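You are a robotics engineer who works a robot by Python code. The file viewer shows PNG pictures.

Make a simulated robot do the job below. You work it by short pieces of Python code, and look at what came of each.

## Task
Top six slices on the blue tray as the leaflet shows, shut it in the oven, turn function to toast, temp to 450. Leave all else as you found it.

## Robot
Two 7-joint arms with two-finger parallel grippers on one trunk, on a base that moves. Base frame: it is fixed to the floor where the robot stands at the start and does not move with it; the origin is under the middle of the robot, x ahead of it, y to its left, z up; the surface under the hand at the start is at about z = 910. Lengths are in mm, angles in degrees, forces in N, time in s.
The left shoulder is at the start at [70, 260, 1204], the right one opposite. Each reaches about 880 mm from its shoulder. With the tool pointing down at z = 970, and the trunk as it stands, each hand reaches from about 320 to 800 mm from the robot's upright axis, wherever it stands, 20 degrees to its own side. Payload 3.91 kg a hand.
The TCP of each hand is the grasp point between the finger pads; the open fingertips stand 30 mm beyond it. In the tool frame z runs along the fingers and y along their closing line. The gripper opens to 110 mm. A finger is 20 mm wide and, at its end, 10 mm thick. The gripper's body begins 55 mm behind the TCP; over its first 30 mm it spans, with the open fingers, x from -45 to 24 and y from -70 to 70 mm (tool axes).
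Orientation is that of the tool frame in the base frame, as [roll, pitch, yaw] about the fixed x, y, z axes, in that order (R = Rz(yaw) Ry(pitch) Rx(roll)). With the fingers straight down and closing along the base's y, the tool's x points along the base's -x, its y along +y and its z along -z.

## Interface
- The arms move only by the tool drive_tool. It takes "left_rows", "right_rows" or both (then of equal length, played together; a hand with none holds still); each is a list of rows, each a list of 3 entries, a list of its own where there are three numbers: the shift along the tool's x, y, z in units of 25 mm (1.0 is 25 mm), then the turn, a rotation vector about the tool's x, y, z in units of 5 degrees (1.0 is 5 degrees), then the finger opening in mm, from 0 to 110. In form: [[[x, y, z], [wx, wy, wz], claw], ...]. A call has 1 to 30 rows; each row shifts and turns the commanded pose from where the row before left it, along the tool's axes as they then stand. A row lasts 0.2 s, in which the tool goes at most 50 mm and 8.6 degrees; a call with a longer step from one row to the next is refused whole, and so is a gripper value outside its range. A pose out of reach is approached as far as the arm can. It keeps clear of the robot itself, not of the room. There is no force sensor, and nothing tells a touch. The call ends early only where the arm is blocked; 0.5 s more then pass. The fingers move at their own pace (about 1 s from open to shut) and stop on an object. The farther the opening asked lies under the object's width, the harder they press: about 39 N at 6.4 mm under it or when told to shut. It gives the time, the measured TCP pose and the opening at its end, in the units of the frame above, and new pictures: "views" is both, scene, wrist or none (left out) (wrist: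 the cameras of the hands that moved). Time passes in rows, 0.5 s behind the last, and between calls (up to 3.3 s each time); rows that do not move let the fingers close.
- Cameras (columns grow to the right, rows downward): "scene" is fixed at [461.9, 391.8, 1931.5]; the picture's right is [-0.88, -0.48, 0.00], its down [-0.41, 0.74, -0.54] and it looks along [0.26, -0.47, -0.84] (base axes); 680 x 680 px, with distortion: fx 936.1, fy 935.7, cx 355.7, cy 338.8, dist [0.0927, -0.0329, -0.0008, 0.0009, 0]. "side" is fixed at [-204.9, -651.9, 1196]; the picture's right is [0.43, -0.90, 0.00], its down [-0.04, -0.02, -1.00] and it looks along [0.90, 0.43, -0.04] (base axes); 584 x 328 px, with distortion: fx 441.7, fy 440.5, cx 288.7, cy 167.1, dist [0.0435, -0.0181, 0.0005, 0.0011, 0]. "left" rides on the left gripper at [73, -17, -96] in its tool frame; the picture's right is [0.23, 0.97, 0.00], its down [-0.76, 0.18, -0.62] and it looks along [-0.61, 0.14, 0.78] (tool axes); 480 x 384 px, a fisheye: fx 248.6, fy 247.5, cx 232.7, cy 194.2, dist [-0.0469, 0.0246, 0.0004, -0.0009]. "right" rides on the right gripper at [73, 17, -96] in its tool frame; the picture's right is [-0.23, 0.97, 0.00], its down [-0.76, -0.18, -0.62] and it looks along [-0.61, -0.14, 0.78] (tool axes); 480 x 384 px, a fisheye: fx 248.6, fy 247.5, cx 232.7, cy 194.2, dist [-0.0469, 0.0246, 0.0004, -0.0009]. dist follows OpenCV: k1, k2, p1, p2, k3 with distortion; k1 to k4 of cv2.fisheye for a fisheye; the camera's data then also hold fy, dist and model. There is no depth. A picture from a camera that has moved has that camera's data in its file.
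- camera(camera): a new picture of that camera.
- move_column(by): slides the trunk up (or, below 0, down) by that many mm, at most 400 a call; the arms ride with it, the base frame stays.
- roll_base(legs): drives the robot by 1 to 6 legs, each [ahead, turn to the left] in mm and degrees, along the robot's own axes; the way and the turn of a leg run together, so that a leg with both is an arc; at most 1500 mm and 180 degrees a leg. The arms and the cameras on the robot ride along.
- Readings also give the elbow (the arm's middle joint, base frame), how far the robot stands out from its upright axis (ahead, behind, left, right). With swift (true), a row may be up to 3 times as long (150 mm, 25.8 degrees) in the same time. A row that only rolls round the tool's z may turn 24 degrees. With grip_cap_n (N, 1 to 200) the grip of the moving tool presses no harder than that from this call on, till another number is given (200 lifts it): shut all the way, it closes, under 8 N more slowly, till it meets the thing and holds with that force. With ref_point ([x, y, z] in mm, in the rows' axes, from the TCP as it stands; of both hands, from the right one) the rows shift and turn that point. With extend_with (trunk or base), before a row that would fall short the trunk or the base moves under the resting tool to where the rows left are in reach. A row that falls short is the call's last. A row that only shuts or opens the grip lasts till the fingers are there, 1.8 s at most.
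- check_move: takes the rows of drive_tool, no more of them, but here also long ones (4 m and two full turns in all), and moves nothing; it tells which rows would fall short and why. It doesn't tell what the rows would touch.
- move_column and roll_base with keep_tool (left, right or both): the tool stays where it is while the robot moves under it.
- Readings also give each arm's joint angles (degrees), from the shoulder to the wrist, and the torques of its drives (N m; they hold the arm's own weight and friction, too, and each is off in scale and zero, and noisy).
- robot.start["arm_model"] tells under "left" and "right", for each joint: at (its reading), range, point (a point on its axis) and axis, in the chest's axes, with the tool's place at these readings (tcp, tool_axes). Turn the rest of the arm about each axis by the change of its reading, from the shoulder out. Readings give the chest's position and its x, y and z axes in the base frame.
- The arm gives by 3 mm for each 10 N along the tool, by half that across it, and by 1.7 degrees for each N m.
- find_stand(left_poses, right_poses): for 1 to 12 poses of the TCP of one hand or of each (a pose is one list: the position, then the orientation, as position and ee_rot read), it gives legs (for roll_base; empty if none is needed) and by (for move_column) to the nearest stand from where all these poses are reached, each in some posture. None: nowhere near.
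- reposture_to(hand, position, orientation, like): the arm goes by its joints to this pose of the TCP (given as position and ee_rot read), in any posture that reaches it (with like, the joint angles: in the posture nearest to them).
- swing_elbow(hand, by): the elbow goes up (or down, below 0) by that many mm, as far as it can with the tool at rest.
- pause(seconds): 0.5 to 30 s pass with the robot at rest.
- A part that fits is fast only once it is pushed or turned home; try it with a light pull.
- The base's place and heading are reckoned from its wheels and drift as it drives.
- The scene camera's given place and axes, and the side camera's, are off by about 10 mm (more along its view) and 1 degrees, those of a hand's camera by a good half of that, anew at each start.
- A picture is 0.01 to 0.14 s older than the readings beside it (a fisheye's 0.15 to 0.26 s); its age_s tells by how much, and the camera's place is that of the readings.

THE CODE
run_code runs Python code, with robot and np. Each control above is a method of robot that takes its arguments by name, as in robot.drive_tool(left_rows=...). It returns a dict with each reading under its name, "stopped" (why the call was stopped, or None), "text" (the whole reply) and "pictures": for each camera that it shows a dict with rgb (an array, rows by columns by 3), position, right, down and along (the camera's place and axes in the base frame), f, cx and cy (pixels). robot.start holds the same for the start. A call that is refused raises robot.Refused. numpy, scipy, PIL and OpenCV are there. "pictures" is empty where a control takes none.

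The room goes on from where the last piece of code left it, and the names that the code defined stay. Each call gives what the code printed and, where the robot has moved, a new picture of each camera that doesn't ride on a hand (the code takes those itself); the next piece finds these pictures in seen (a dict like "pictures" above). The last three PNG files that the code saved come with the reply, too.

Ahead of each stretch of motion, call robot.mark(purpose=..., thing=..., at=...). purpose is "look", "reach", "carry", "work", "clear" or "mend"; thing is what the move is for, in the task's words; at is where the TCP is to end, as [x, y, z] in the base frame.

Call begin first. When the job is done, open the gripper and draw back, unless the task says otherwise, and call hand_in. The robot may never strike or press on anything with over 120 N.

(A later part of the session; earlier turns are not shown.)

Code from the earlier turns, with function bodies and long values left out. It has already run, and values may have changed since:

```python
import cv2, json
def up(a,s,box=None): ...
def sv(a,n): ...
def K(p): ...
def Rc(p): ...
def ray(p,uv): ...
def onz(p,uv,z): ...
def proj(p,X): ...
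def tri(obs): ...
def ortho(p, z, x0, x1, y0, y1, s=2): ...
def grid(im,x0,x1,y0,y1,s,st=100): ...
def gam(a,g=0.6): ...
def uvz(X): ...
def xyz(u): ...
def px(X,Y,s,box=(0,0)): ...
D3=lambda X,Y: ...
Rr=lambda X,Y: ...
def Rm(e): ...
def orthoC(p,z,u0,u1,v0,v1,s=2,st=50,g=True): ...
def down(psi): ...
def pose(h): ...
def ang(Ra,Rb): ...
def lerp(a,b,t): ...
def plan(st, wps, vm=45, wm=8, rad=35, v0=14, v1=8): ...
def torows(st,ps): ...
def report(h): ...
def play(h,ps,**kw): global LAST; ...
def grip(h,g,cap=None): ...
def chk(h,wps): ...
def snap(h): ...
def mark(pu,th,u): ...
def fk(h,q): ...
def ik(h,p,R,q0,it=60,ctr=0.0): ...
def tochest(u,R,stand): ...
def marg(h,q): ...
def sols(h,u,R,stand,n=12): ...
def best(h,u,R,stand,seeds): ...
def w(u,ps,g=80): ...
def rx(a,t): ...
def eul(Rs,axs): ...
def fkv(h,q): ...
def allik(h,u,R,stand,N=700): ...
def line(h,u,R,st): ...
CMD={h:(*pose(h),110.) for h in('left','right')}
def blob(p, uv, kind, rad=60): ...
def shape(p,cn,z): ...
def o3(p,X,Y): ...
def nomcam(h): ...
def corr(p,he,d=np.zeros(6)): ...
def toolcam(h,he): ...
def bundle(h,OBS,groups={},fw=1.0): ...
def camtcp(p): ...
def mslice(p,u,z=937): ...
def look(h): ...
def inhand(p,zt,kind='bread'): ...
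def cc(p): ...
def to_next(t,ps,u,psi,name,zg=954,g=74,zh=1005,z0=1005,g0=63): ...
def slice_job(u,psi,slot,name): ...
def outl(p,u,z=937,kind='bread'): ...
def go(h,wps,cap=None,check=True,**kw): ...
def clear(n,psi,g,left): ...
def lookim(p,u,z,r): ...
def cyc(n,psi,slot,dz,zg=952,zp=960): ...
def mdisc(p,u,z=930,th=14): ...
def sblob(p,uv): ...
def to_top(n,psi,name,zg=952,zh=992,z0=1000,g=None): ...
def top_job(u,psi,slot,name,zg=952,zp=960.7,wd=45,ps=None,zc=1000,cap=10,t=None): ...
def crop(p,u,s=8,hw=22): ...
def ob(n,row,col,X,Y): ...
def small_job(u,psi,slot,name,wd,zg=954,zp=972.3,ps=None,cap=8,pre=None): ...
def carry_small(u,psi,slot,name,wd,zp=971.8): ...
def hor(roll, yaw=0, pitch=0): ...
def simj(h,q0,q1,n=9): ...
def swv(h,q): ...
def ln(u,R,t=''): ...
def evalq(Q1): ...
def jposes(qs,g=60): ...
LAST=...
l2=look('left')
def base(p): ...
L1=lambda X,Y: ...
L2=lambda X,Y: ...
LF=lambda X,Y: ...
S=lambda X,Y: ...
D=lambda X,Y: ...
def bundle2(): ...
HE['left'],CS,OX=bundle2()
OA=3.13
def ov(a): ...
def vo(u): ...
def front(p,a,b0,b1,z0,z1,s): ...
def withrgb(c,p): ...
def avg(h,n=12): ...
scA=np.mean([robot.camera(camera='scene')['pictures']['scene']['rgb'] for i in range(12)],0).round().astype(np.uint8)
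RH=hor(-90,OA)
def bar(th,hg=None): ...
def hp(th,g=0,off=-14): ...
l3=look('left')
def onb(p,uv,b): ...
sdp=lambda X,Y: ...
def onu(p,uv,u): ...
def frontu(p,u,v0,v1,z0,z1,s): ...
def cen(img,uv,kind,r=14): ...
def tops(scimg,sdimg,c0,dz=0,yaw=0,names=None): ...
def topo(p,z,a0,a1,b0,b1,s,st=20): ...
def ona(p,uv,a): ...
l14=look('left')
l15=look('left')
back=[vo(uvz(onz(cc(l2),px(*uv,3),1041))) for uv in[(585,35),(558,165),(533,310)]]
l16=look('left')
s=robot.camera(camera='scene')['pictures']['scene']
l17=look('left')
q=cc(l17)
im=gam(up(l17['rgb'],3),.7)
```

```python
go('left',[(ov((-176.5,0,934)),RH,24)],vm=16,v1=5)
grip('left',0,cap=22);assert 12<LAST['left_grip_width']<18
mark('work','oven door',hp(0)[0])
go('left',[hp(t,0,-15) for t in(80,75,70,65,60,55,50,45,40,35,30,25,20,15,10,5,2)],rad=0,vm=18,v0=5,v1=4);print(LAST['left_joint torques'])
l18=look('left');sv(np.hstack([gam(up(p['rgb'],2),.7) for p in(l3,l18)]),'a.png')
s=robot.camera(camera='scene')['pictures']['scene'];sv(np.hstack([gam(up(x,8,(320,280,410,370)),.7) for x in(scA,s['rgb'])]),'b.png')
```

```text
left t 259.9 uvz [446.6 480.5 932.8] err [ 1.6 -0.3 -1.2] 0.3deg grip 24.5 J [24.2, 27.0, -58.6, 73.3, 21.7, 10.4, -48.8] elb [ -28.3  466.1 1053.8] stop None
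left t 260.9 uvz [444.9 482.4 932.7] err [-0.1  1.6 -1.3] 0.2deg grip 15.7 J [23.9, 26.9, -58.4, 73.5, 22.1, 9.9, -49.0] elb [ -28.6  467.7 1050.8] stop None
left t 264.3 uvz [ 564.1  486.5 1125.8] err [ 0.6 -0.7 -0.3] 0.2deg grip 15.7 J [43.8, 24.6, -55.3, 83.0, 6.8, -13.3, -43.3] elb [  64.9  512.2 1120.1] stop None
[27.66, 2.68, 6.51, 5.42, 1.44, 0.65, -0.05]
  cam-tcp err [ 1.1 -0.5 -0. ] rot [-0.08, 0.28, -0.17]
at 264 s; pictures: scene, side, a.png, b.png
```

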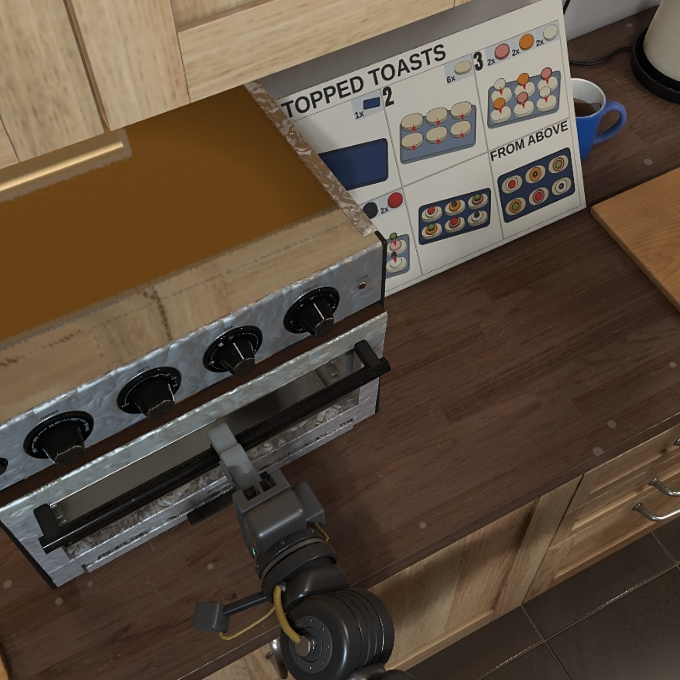

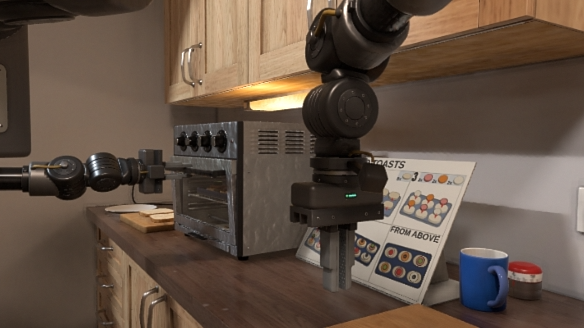

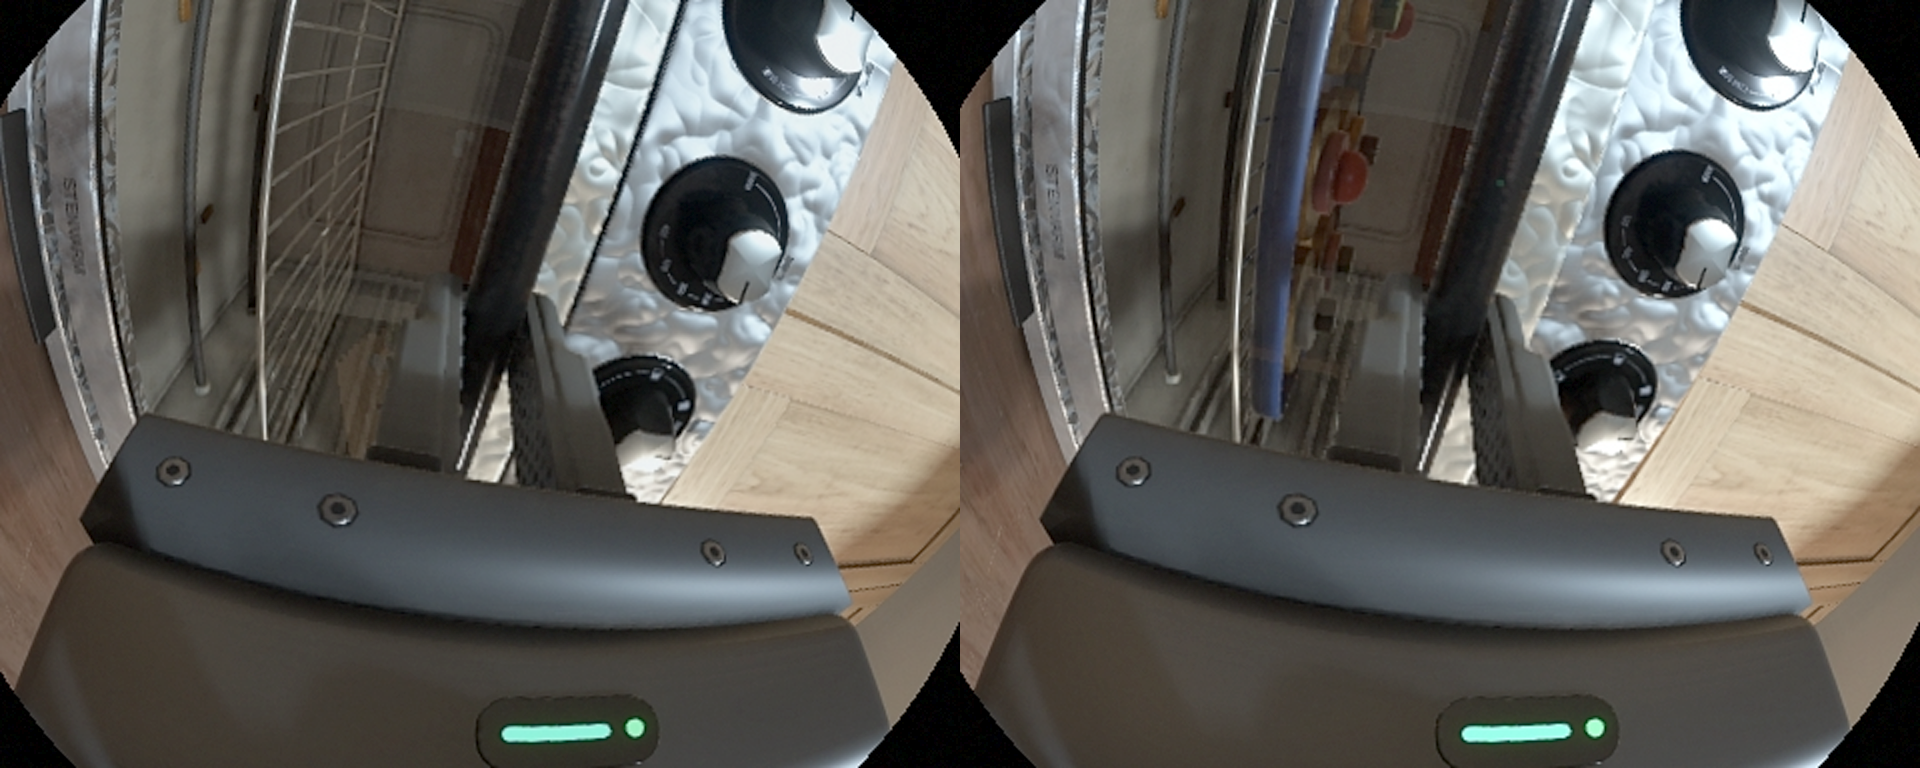

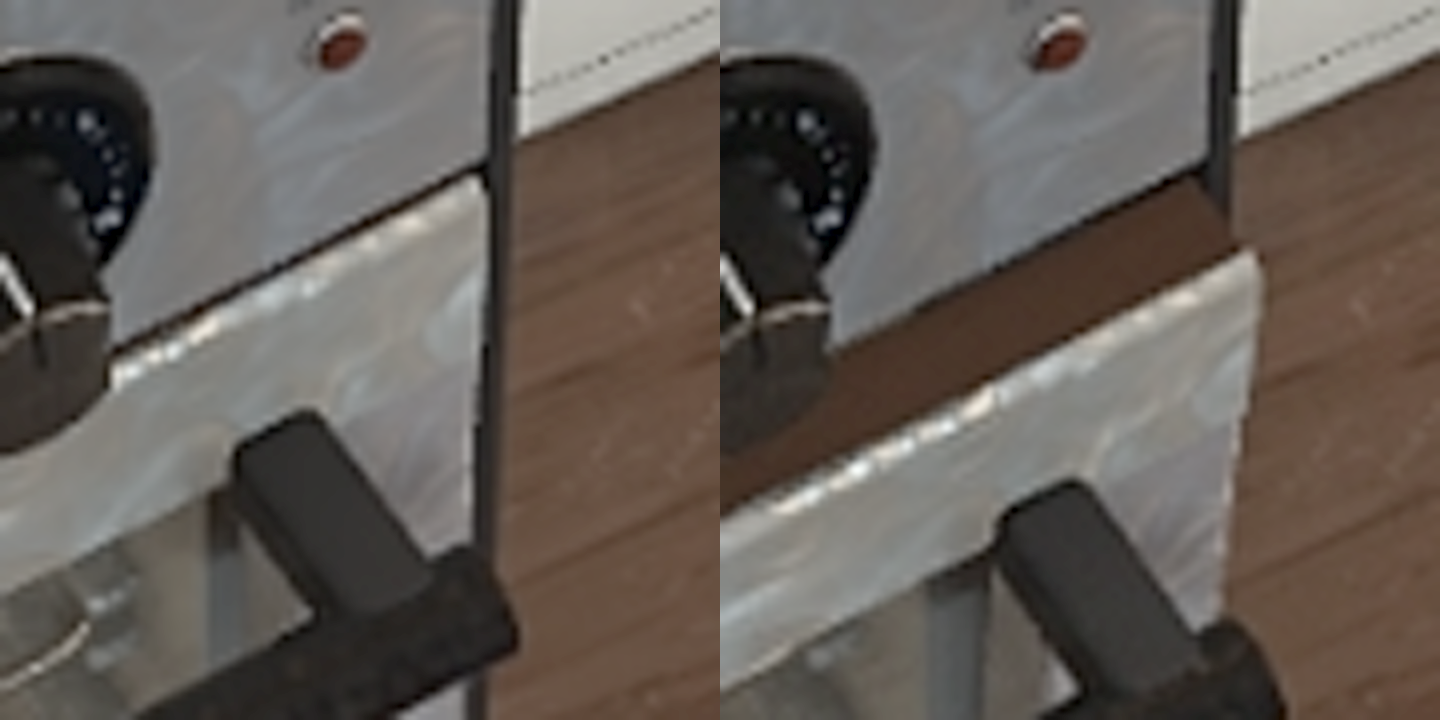

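```python
go('left',[(ov((-45.3,0,1128)),RH,0)],vm=6,v0=4,v1=3);print(LAST['left_joint torques'])
s=robot.camera(camera='scene')['pictures']['scene'];sv(np.hstack([gam(up(x,8,(320,280,410,370)),.7) for x in(scA,s['rgb'])]),'b.png')
def shift(a_,b_,box):
    f=lambda x:cv2.cvtColor(up(x,4,box),cv2.COLOR_RGB2GRAY).astype(np.float32)
    A_,B_=f(a_),f(b_);r=cv2.matchTemplate(B_,A_[40:-40,40:-40],cv2.TM_CCOEFF_NORMED);y,x=np.unravel_index(r.argmax(),r.shape);return (x-40)/4,(y-40)/4,round(float(r.max()),2)
print(shift(scA,s['rgb'],(20,480,75,550)),shift(scA,s['rgb'],(335,320,400,380)),'oven',shift(scA,s['rgb'],(335,230,400,305)))
```

```text
left t 265.3 uvz [ 574.9  486.2 1128.2] err [-1.1 -1.7  0.2] 0.2deg grip 15.7 J [44.9, 23.2, -55.2, 80.6, 6.3, -12.6, -43.2] elb [  74.7  503.5 1122.7] stop None
[32.65, 1.56, 7.88, 5.45, 1.67, 0.5, -0.03]
(np.float64(0.0), np.float64(0.0), 1.0) (np.float64(0.0), np.float64(0.0), 1.0) oven (np.float64(0.0), np.float64(0.0), 1.0)
at 265 s; pictures: scene, side, b.png
```

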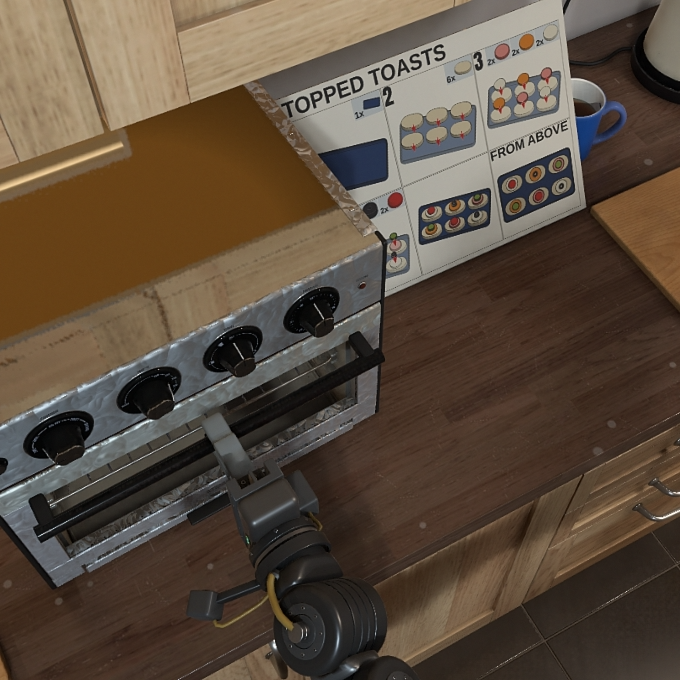

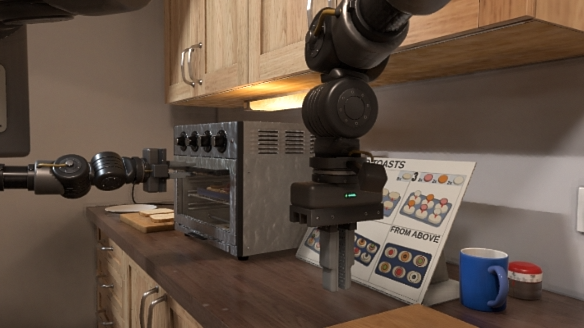

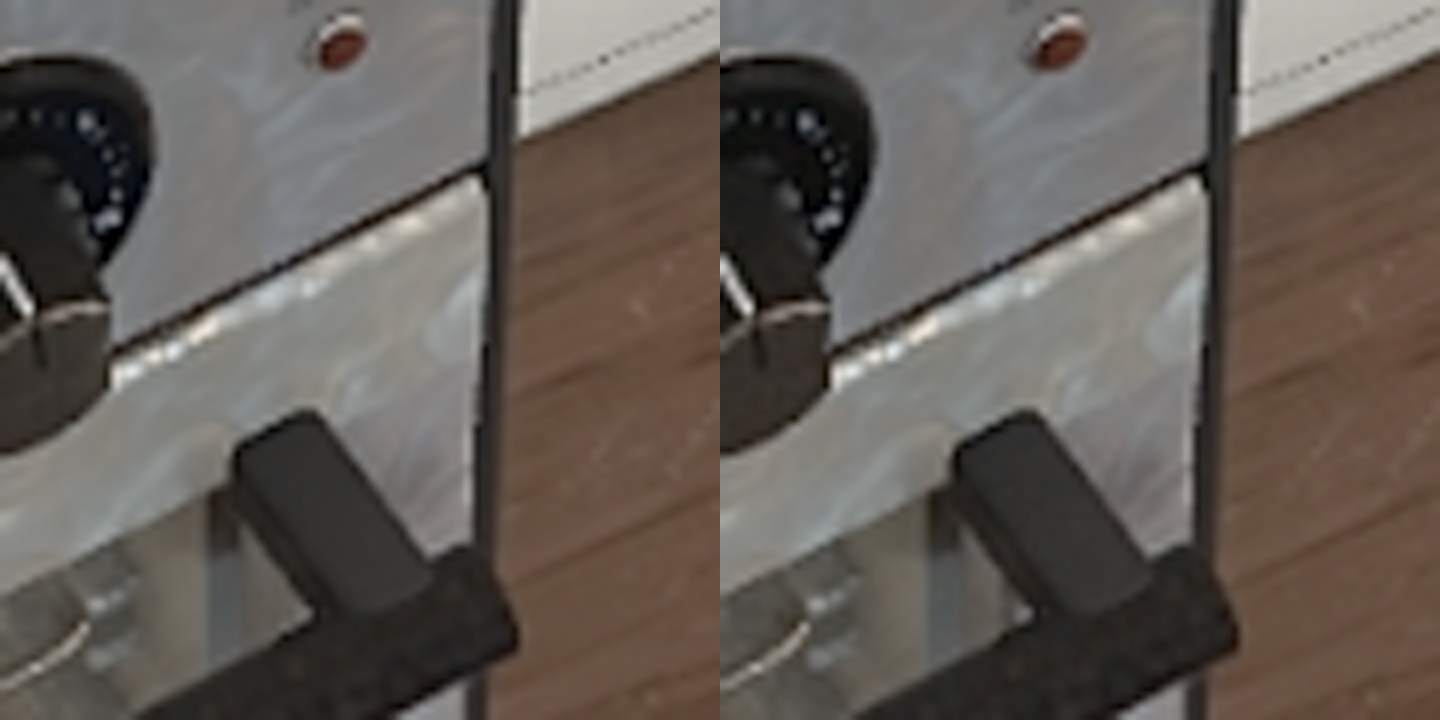

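```python
mark('clear','oven door',ov((-85,0,1128)))
grip('left',34)
mark('reach','function knob',ov((-38,121.5,1201.3)))
go('left',[(ov((-88,2,1128)),RH,34),(ov((-88,35,1190)),RH,44),(ov((-66,52,1212)),RH,46)],rad=22,v0=10,v1=8)
d1=avg('left',10)
def dial(p,b,a=-3.5,s=13,g=.6,z=1201): return gam(front(p,a,b-34,b+34,z-34,z+38,s),g)
sv(np.hstack([dial(cc(d1),121.6),dial(cc(d1),40.6)]),'a.png')
sv(np.hstack([dial(cc(l3),40.6),dial(cc(l18),40.6)]),'b.png')
sv(up(d1['rgb'],3),'c.png')
```

```text
left t 266.3 uvz [ 575.5  486.4 1128.6] err [-0.5 -1.5  0.6] 0.2deg grip 33.8 J [45.0, 23.1, -55.2, 80.4, 6.2, -12.5, -43.2] elb [  77.5  505.5 1121.1] stop None
left t 268.4 uvz [ 553.   537.6 1213.1] err [ 0.6 -1.1  1.1] 0.3deg grip 45.9 J [51.5, 31.4, -51.7, 87.8, -3.5, -16.9, -34.3] elb [  54.8  552.8 1168.4] stop None
  cam-tcp err [ 1.3 -1.3  1.2] rot [-0.03, 0.19, -0.12]
at 268 s; pictures: scene, side, a.png, b.png, c.png
```

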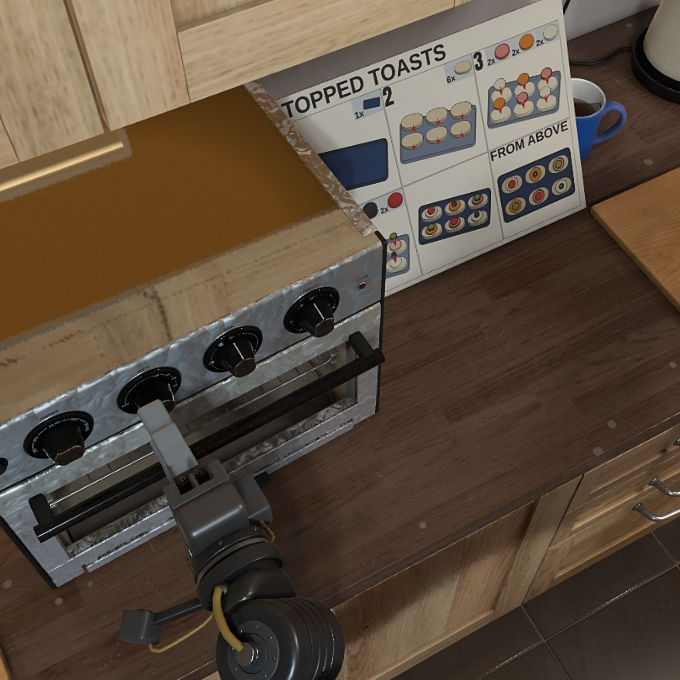

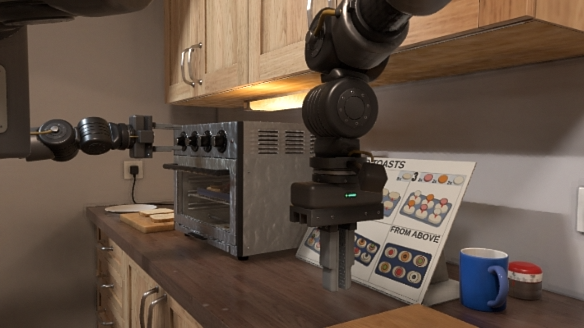

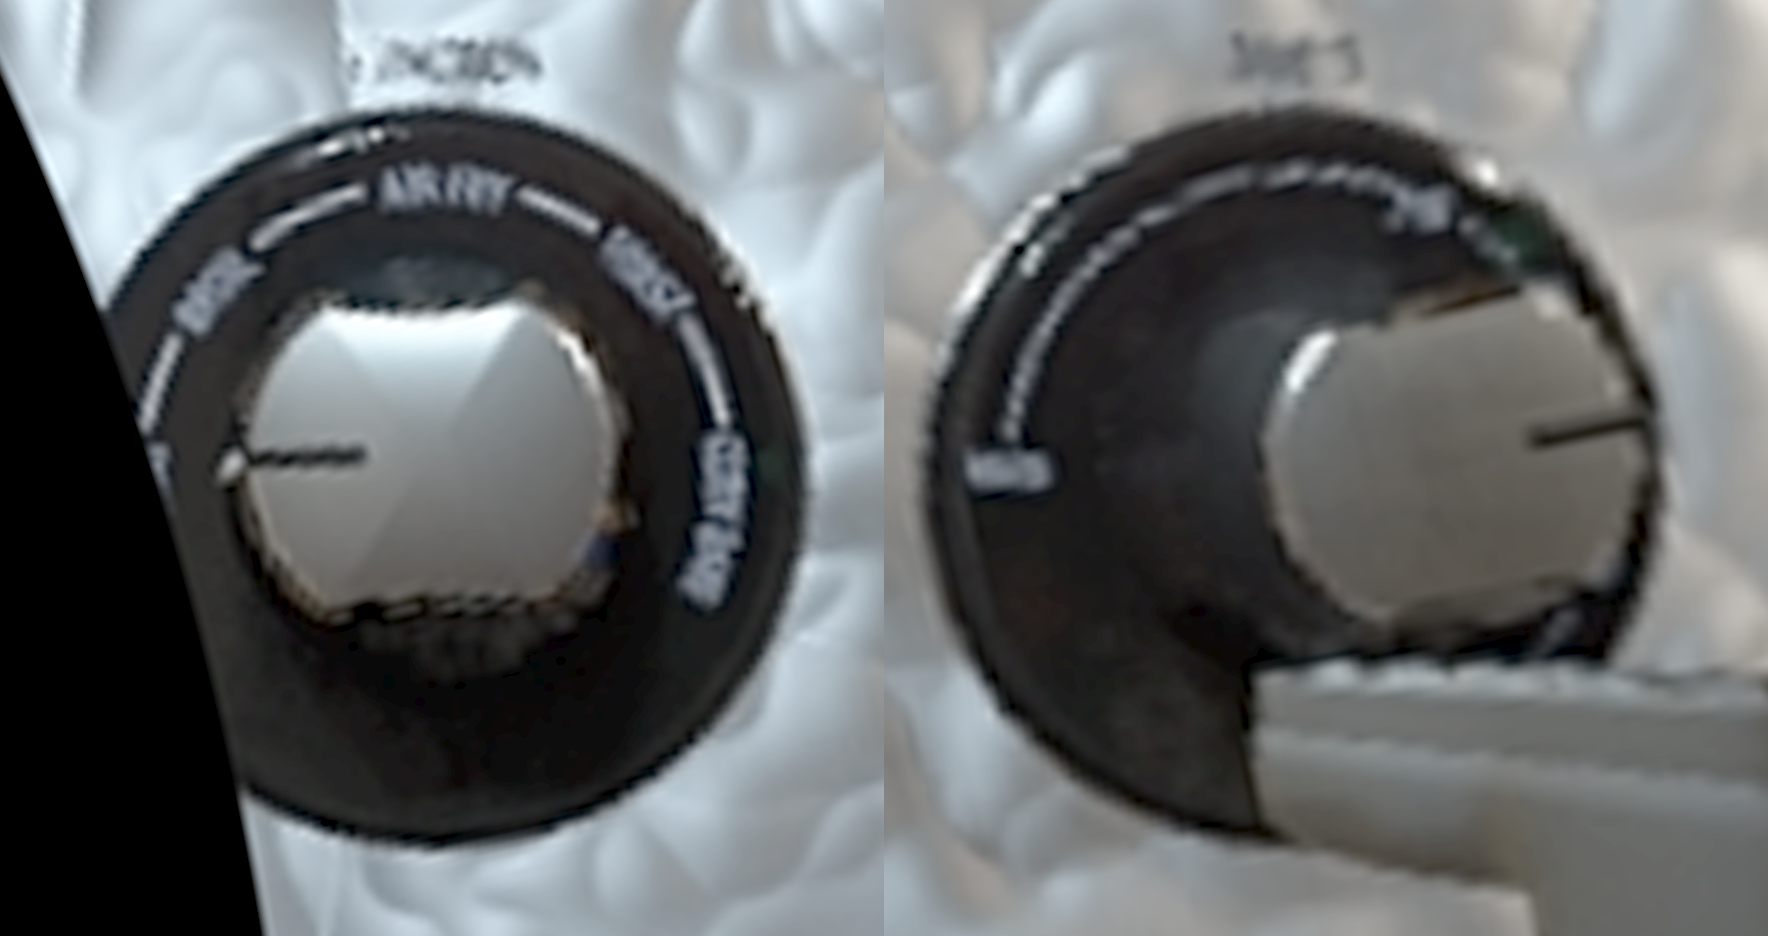

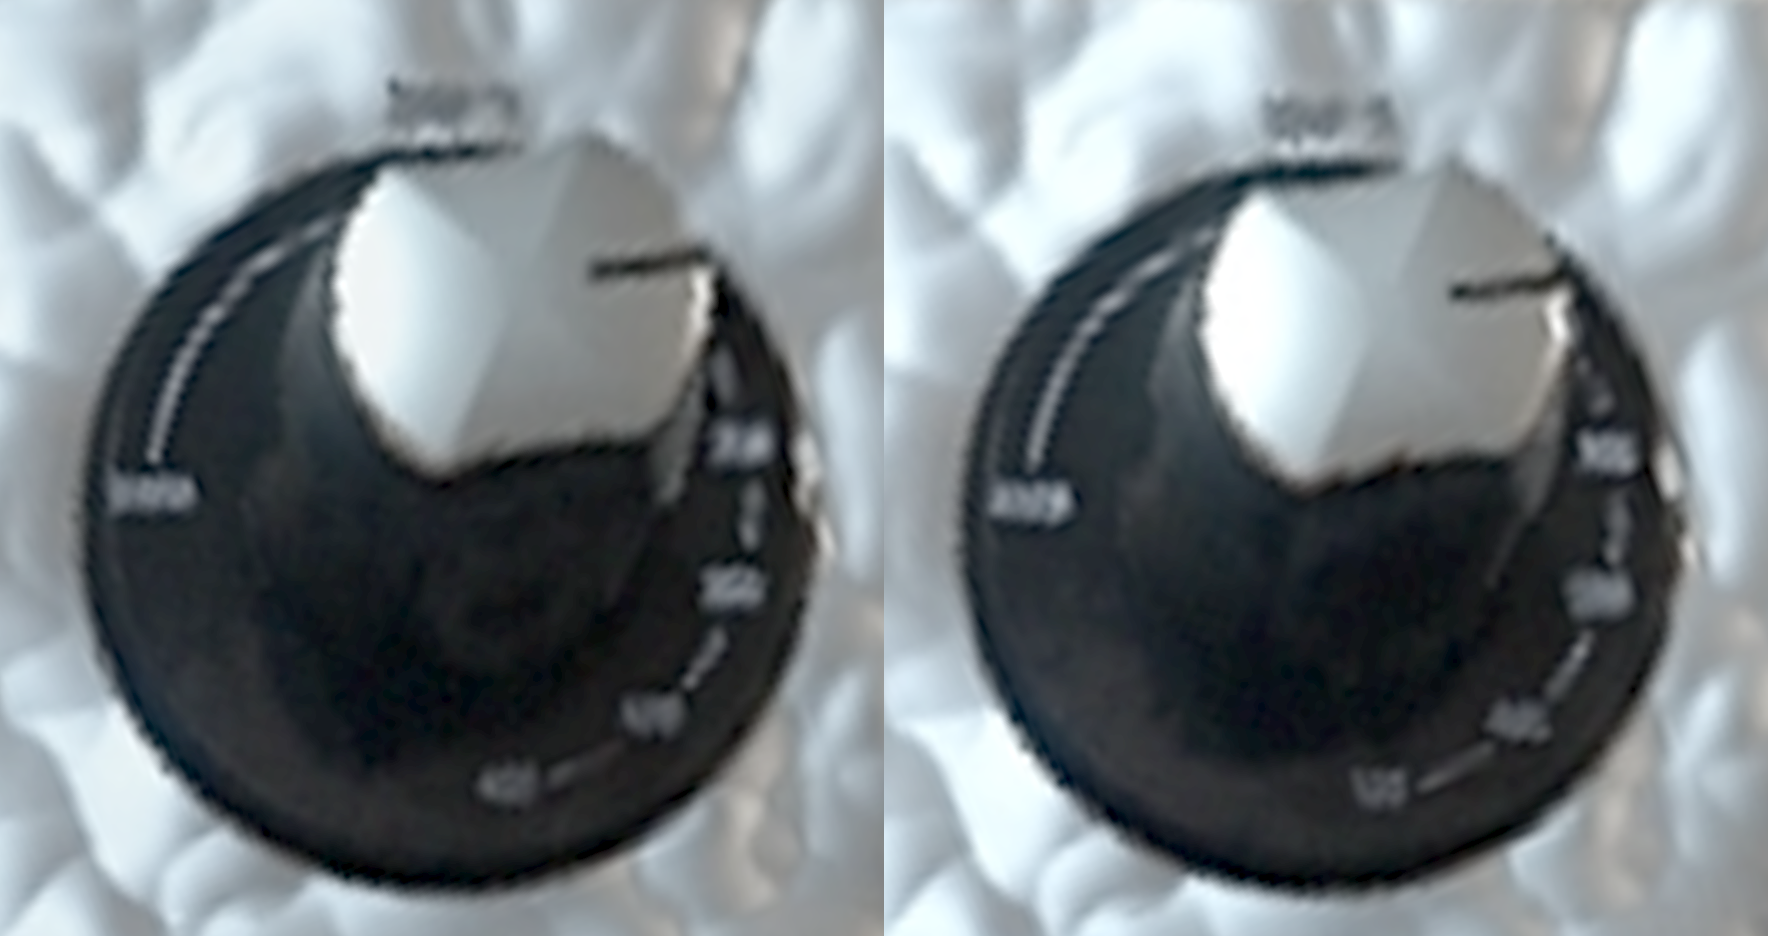

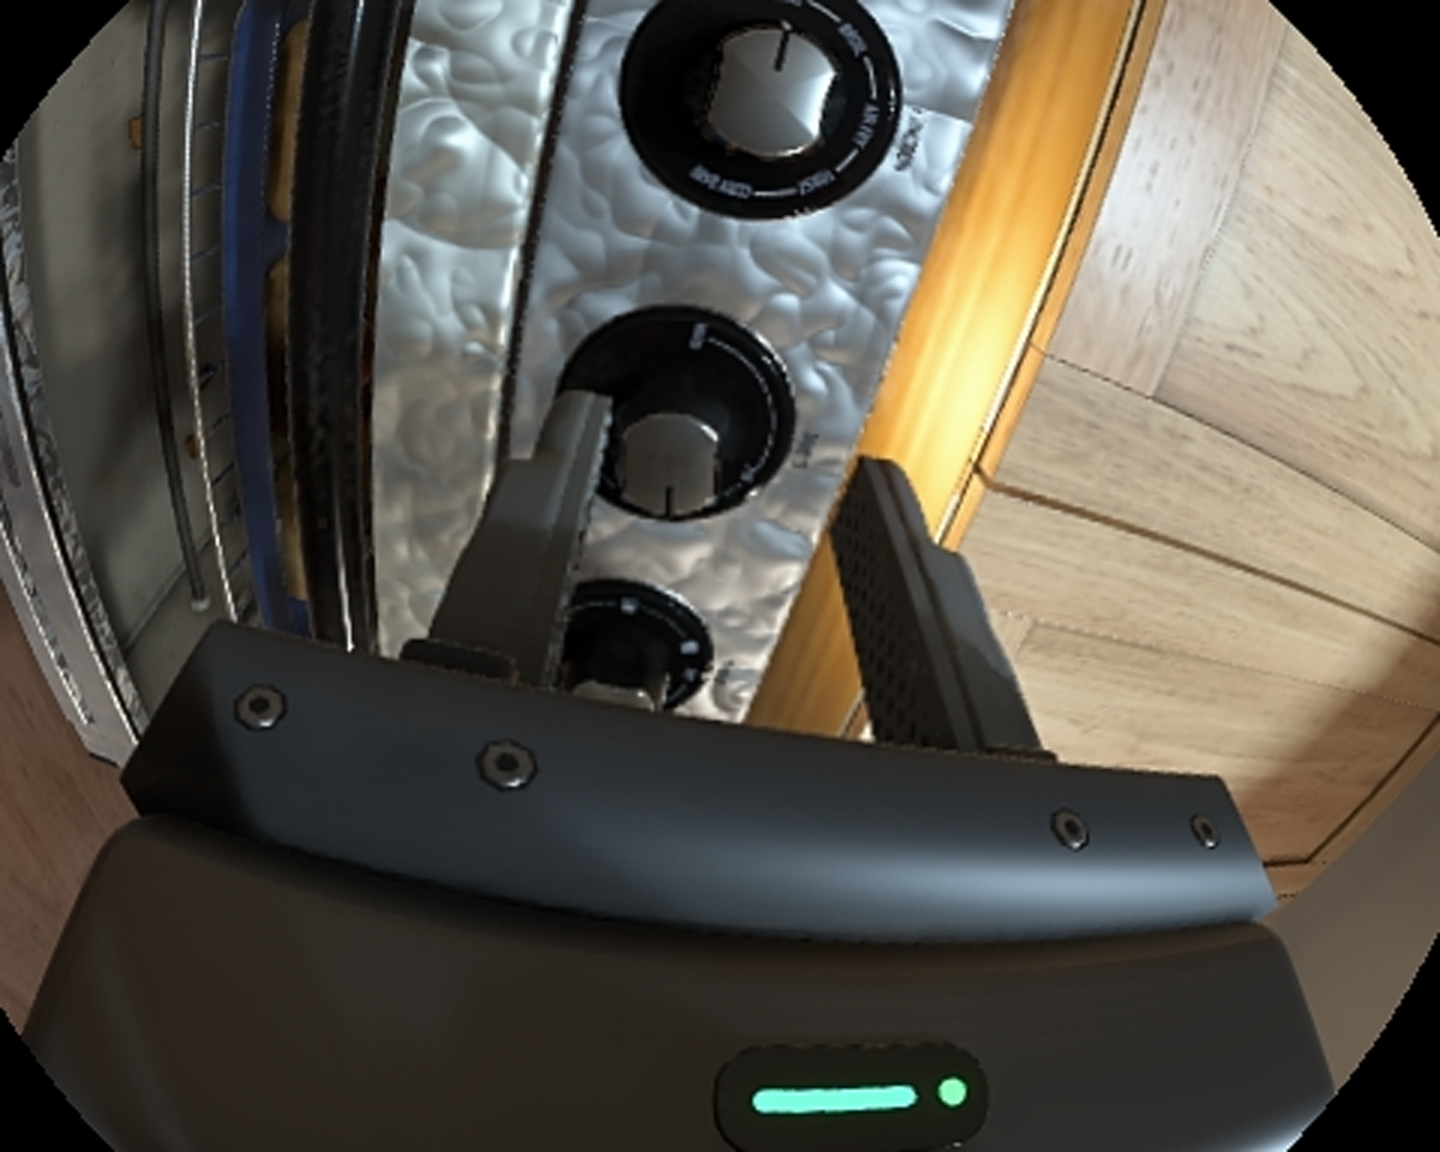

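```python
K1=(122.2,1201.6);r1=-92
go('left',[(ov((-72,*K1)),hor(r1,OA),42),(ov((-41,*K1)),hor(r1,OA),40)],rad=12,vm=30,v1=5)
k1a=look('left')
grip('left',0,cap=25)
k1b=look('left');sv(np.hstack([gam(up(p['rgb'],4,(150,70,330,250)),.7) for p in(k1a,k1b)]),'a.png')
s=robot.camera(camera='scene')['pictures']['scene'];sv(gam(up(s['rgb'],7,(0,390,130,520)),.7),'b.png')
```

```text
left t 270.2 uvz [ 572.8  610.6 1201.2] err [-0.8  0.4 -0.4] 0.4deg grip 39.7 J [55.8, 29.7, -50.3, 70.0, -7.3, -2.5, -32.4] elb [  78.   556.5 1186.1] stop None
  cam-tcp err [1.2 1.1 2.1] rot [-0.04, 0.03, -0.29]
left t 271.3 uvz [ 574.2  611.  1203.5] err [0.6 0.8 1.9] 0.3deg grip 25.8 J [55.7, 29.7, -50.3, 70.4, -6.9, -3.1, -32.5] elb [  73.2  555.3 1186.2] stop None
  cam-tcp err [0.9 0.  2.5] rot [-0.09, -0.13, 0.08]
at 271 s; pictures: scene, side, a.png, b.png
```

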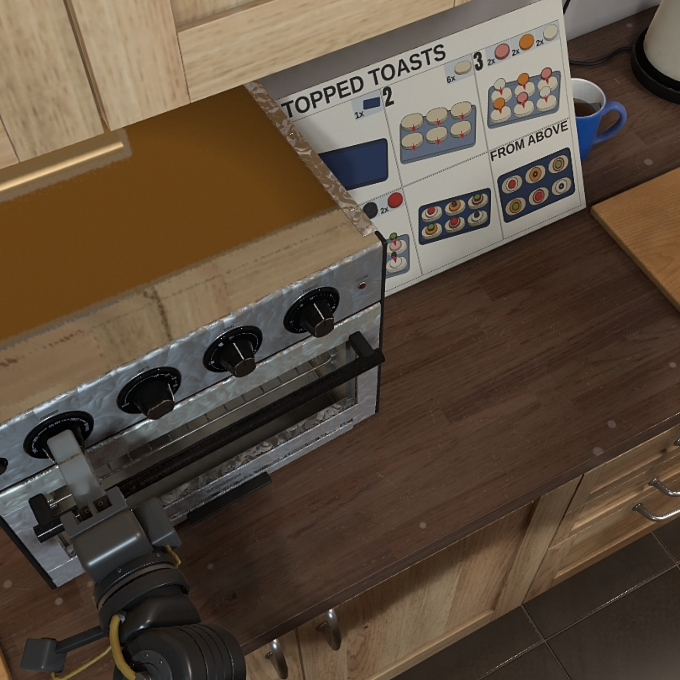

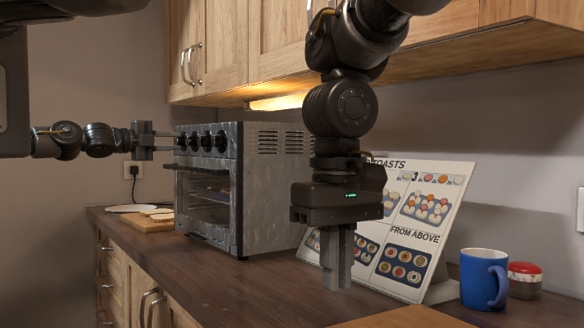

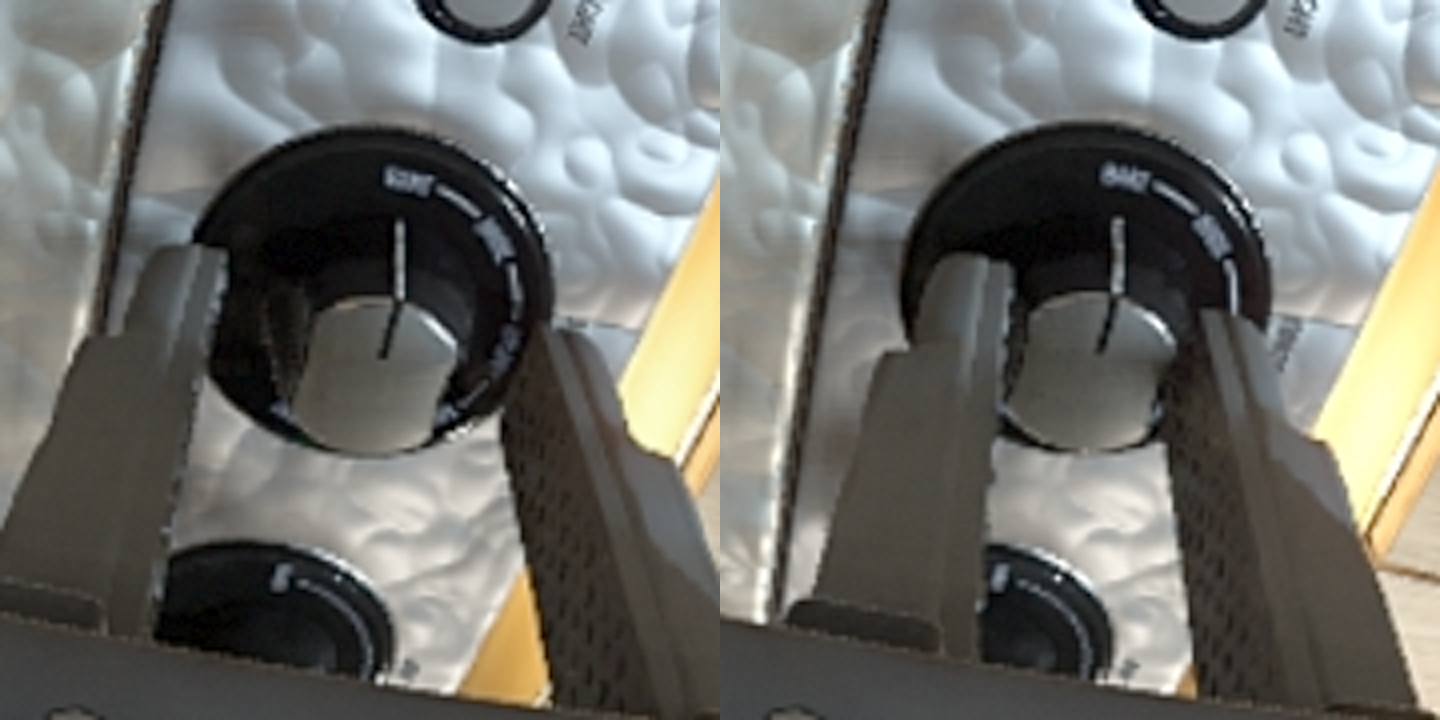

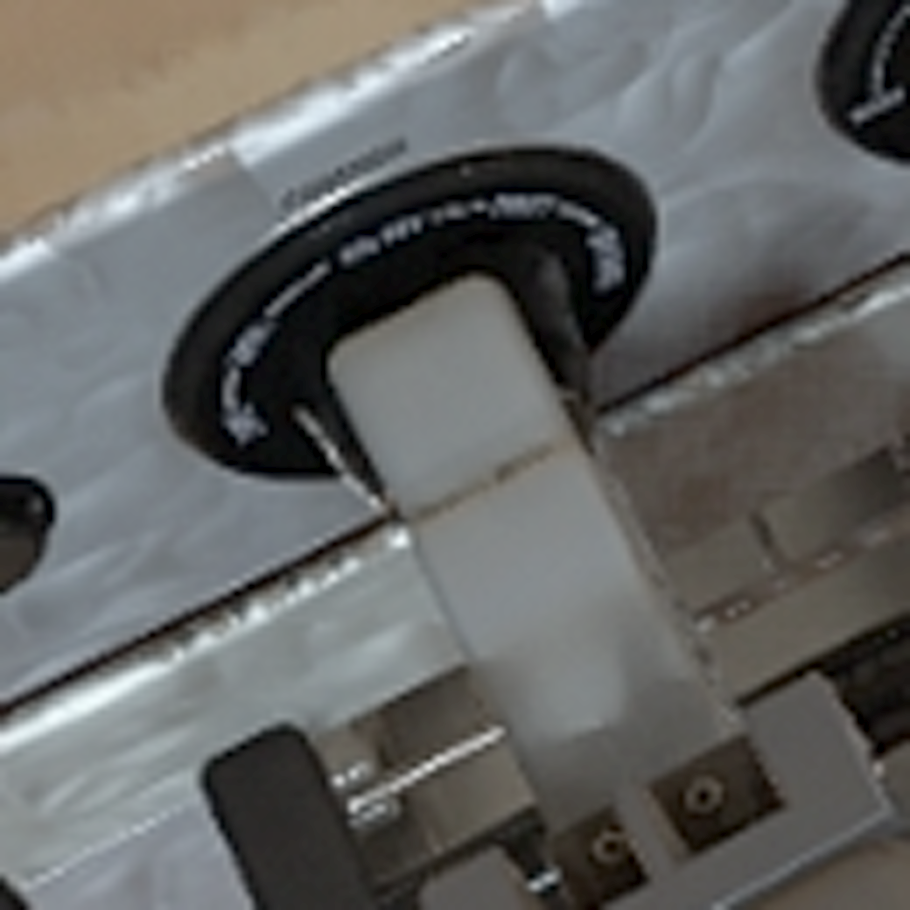

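```python
def roll_to(r0,r1,step=13):
    p,R,g=CMD['left'];n=int(np.ceil(abs(r1-r0)/step*1.3));t=np.linspace(0,1,n+1)[1:];s=.4*t+.6*(3*t**2-2*t**3)
    ps=[(p,hor(r0+(r1-r0)*x,OA),g) for x in s]
    r=robot.check_move(left_rows=torows(CMD['left'],ps))['text'];assert 'every' in r,r
    play('left',ps);print(LAST['left_joint torques'])
mark('work','function knob',ov((-41,*K1)))
roll_to(-92,46)
k1c=avg('left',6);sv(gam(up(k1c['rgb'],6,(150,70,330,250)),.7),'a.png')
s=robot.camera(camera='scene')['pictures']['scene'];sv(gam(up(s['rgb'],7,(0,390,130,520)),.7),'b.png')
sv(dial(cc(k1c),121.9,a=-1,z=1202.3),'c.png')
```

```text
left t 274.6 uvz [ 572.7  610.6 1203. ] err [-0.9  0.5  1.4] 0.5deg grip 25.7 J [74.5, 34.7, -94.8, 69.6, 18.2, -5.1, -143.3] elb [  83.7  586.3 1273.1] stop None
[31.98, 1.86, 7.86, 2.4, 1.48, 0.4, -0.07]
  cam-tcp err [-0.8  0.5  1.1] rot [0.18, -0.25, 0.21]
at 275 s; pictures: scene, side, a.png, b.png, c.png
```

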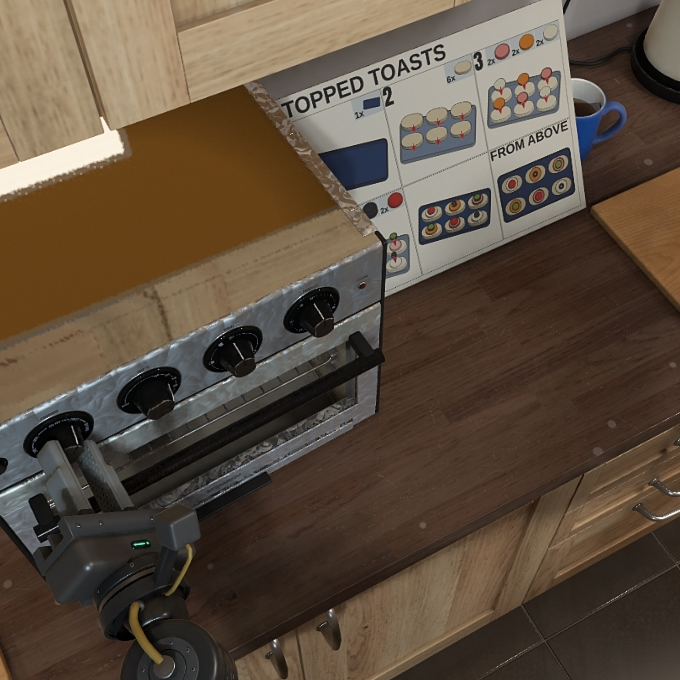

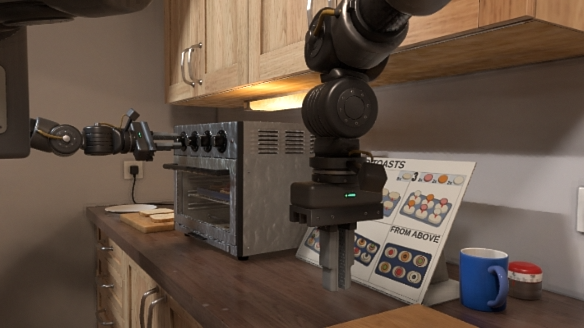

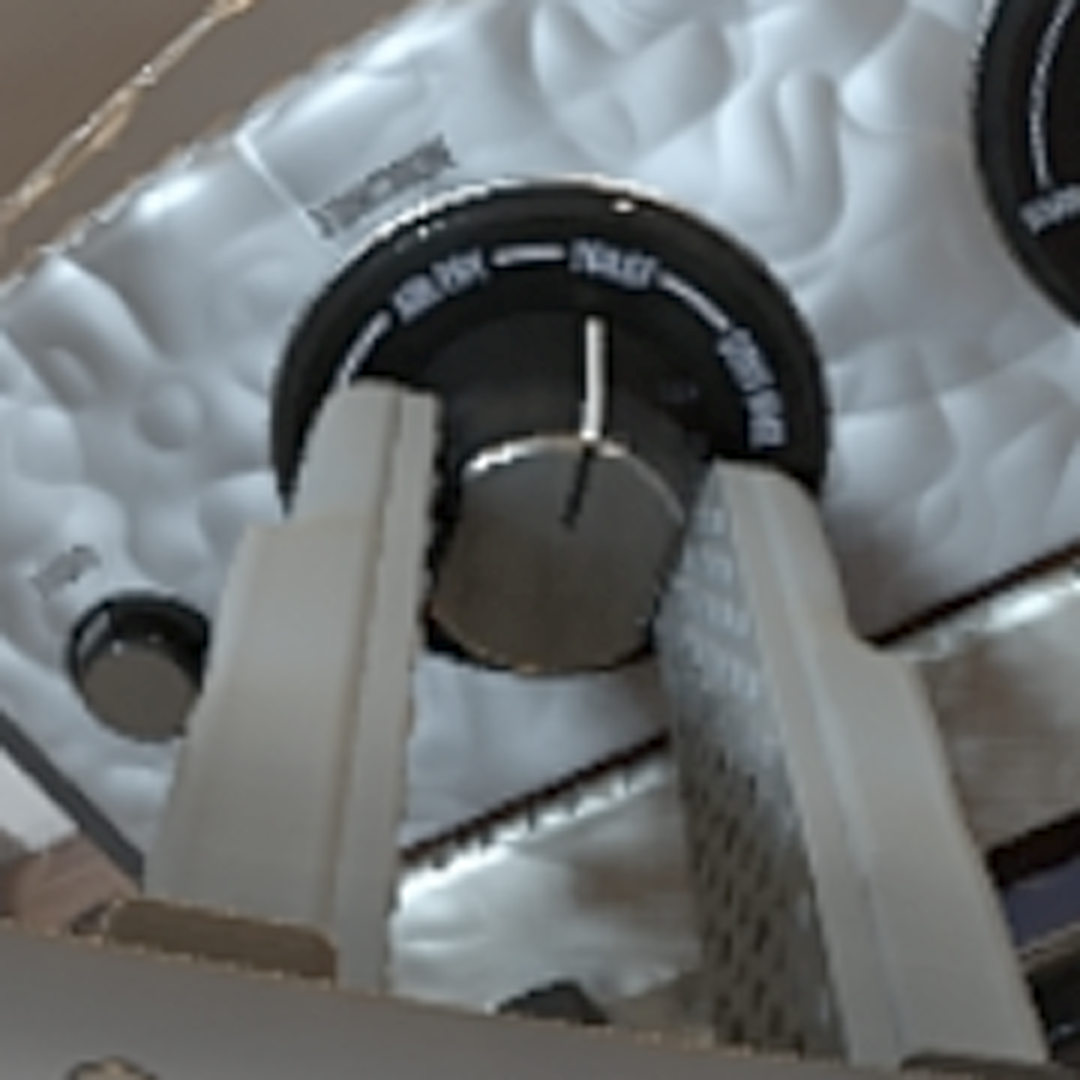

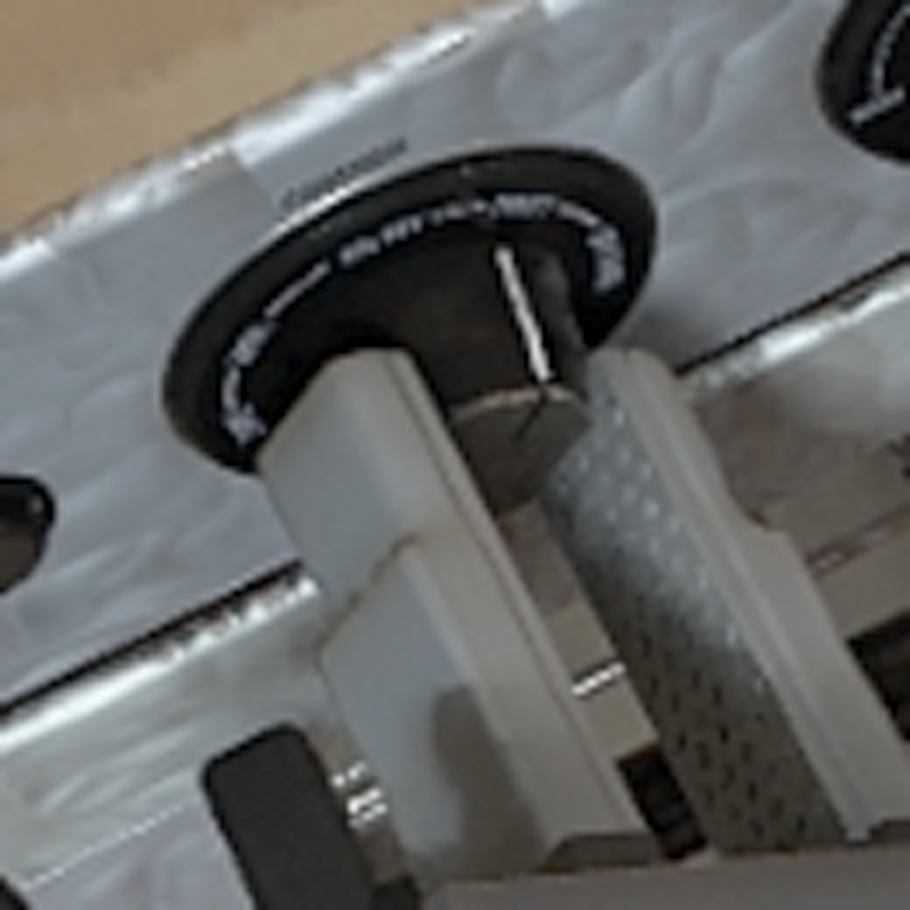

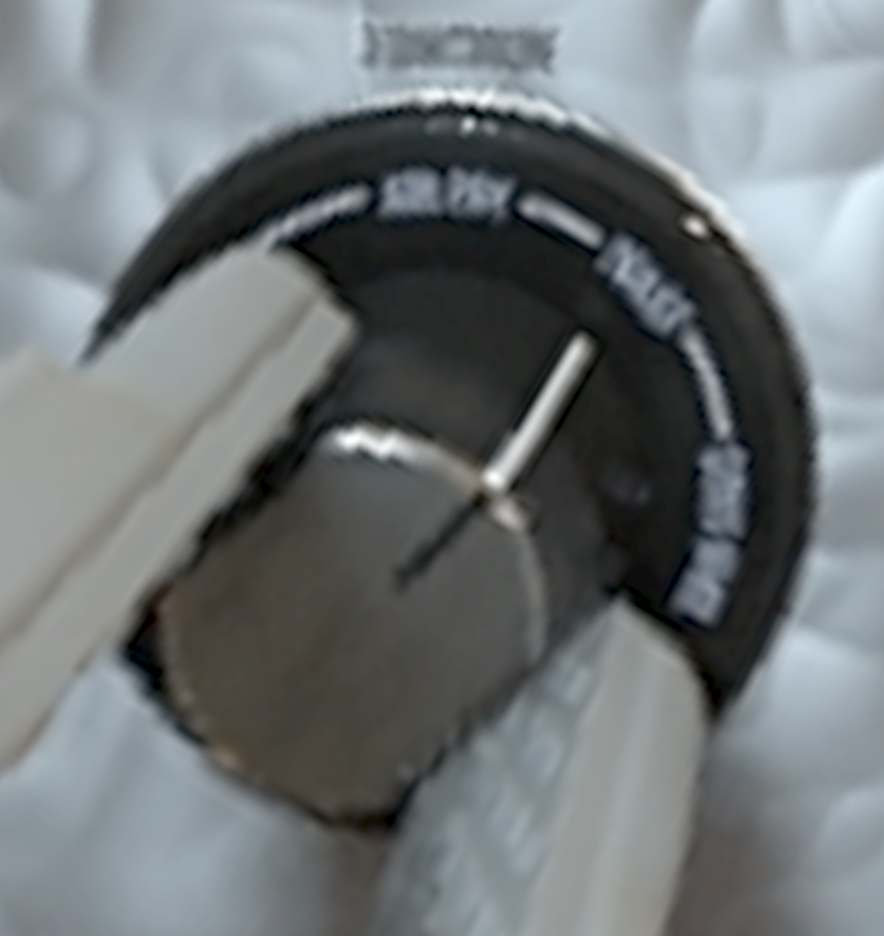

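```python
mark('clear','function knob',ov((-72,*K1)))
grip('left',40)
K2=(41.2,1201.9)
mark('reach','temp knob',ov((-41,*K2)))
go('left',[(ov((-74,*K1)),hor(46,OA),40),(ov((-80,80,1202)),hor(-30,OA),40),(ov((-72,*K2)),hor(-100,OA),40)],rad=10,wm=8.4,v0=10,v1=14)
k2a=avg('left',6)
sv(np.hstack([dial(cc(k2a),121.9,a=-1,z=1202.3),dial(cc(k2a),40.9,a=-23.5,z=1202.3)]),'a.png')
sv(np.hstack([dial(cc(p),40.9,a=-1,z=1202.3,g=.5) for p in(l3,l16)]),'b.png')
sv(gam(up(k2a['rgb'],3),.7),'c.png')
```

```text
left t 275.3 uvz [ 572.9  609.1 1201.6] err [-0.7 -1.1  0. ] 0.3deg grip 39.5 J [74.5, 34.8, -94.8, 70.0, 17.9, -5.5, -143.1] elb [  82.9  588.1 1272.1] stop None
left t 279.9 uvz [ 546.2  526.1 1201.4] err [-0.9 -1.6 -0.5] 0.3deg grip 39.5 J [52.0, 32.9, -57.1, 89.6, 1.2, -17.5, -23.0] elb [  50.3  556.6 1173.4] stop None
  cam-tcp err [ 1.4 -0.9 -0.5] rot [0.07, 0.15, -0.25]
at 280 s; pictures: scene, side, a.png, b.png, c.png
```

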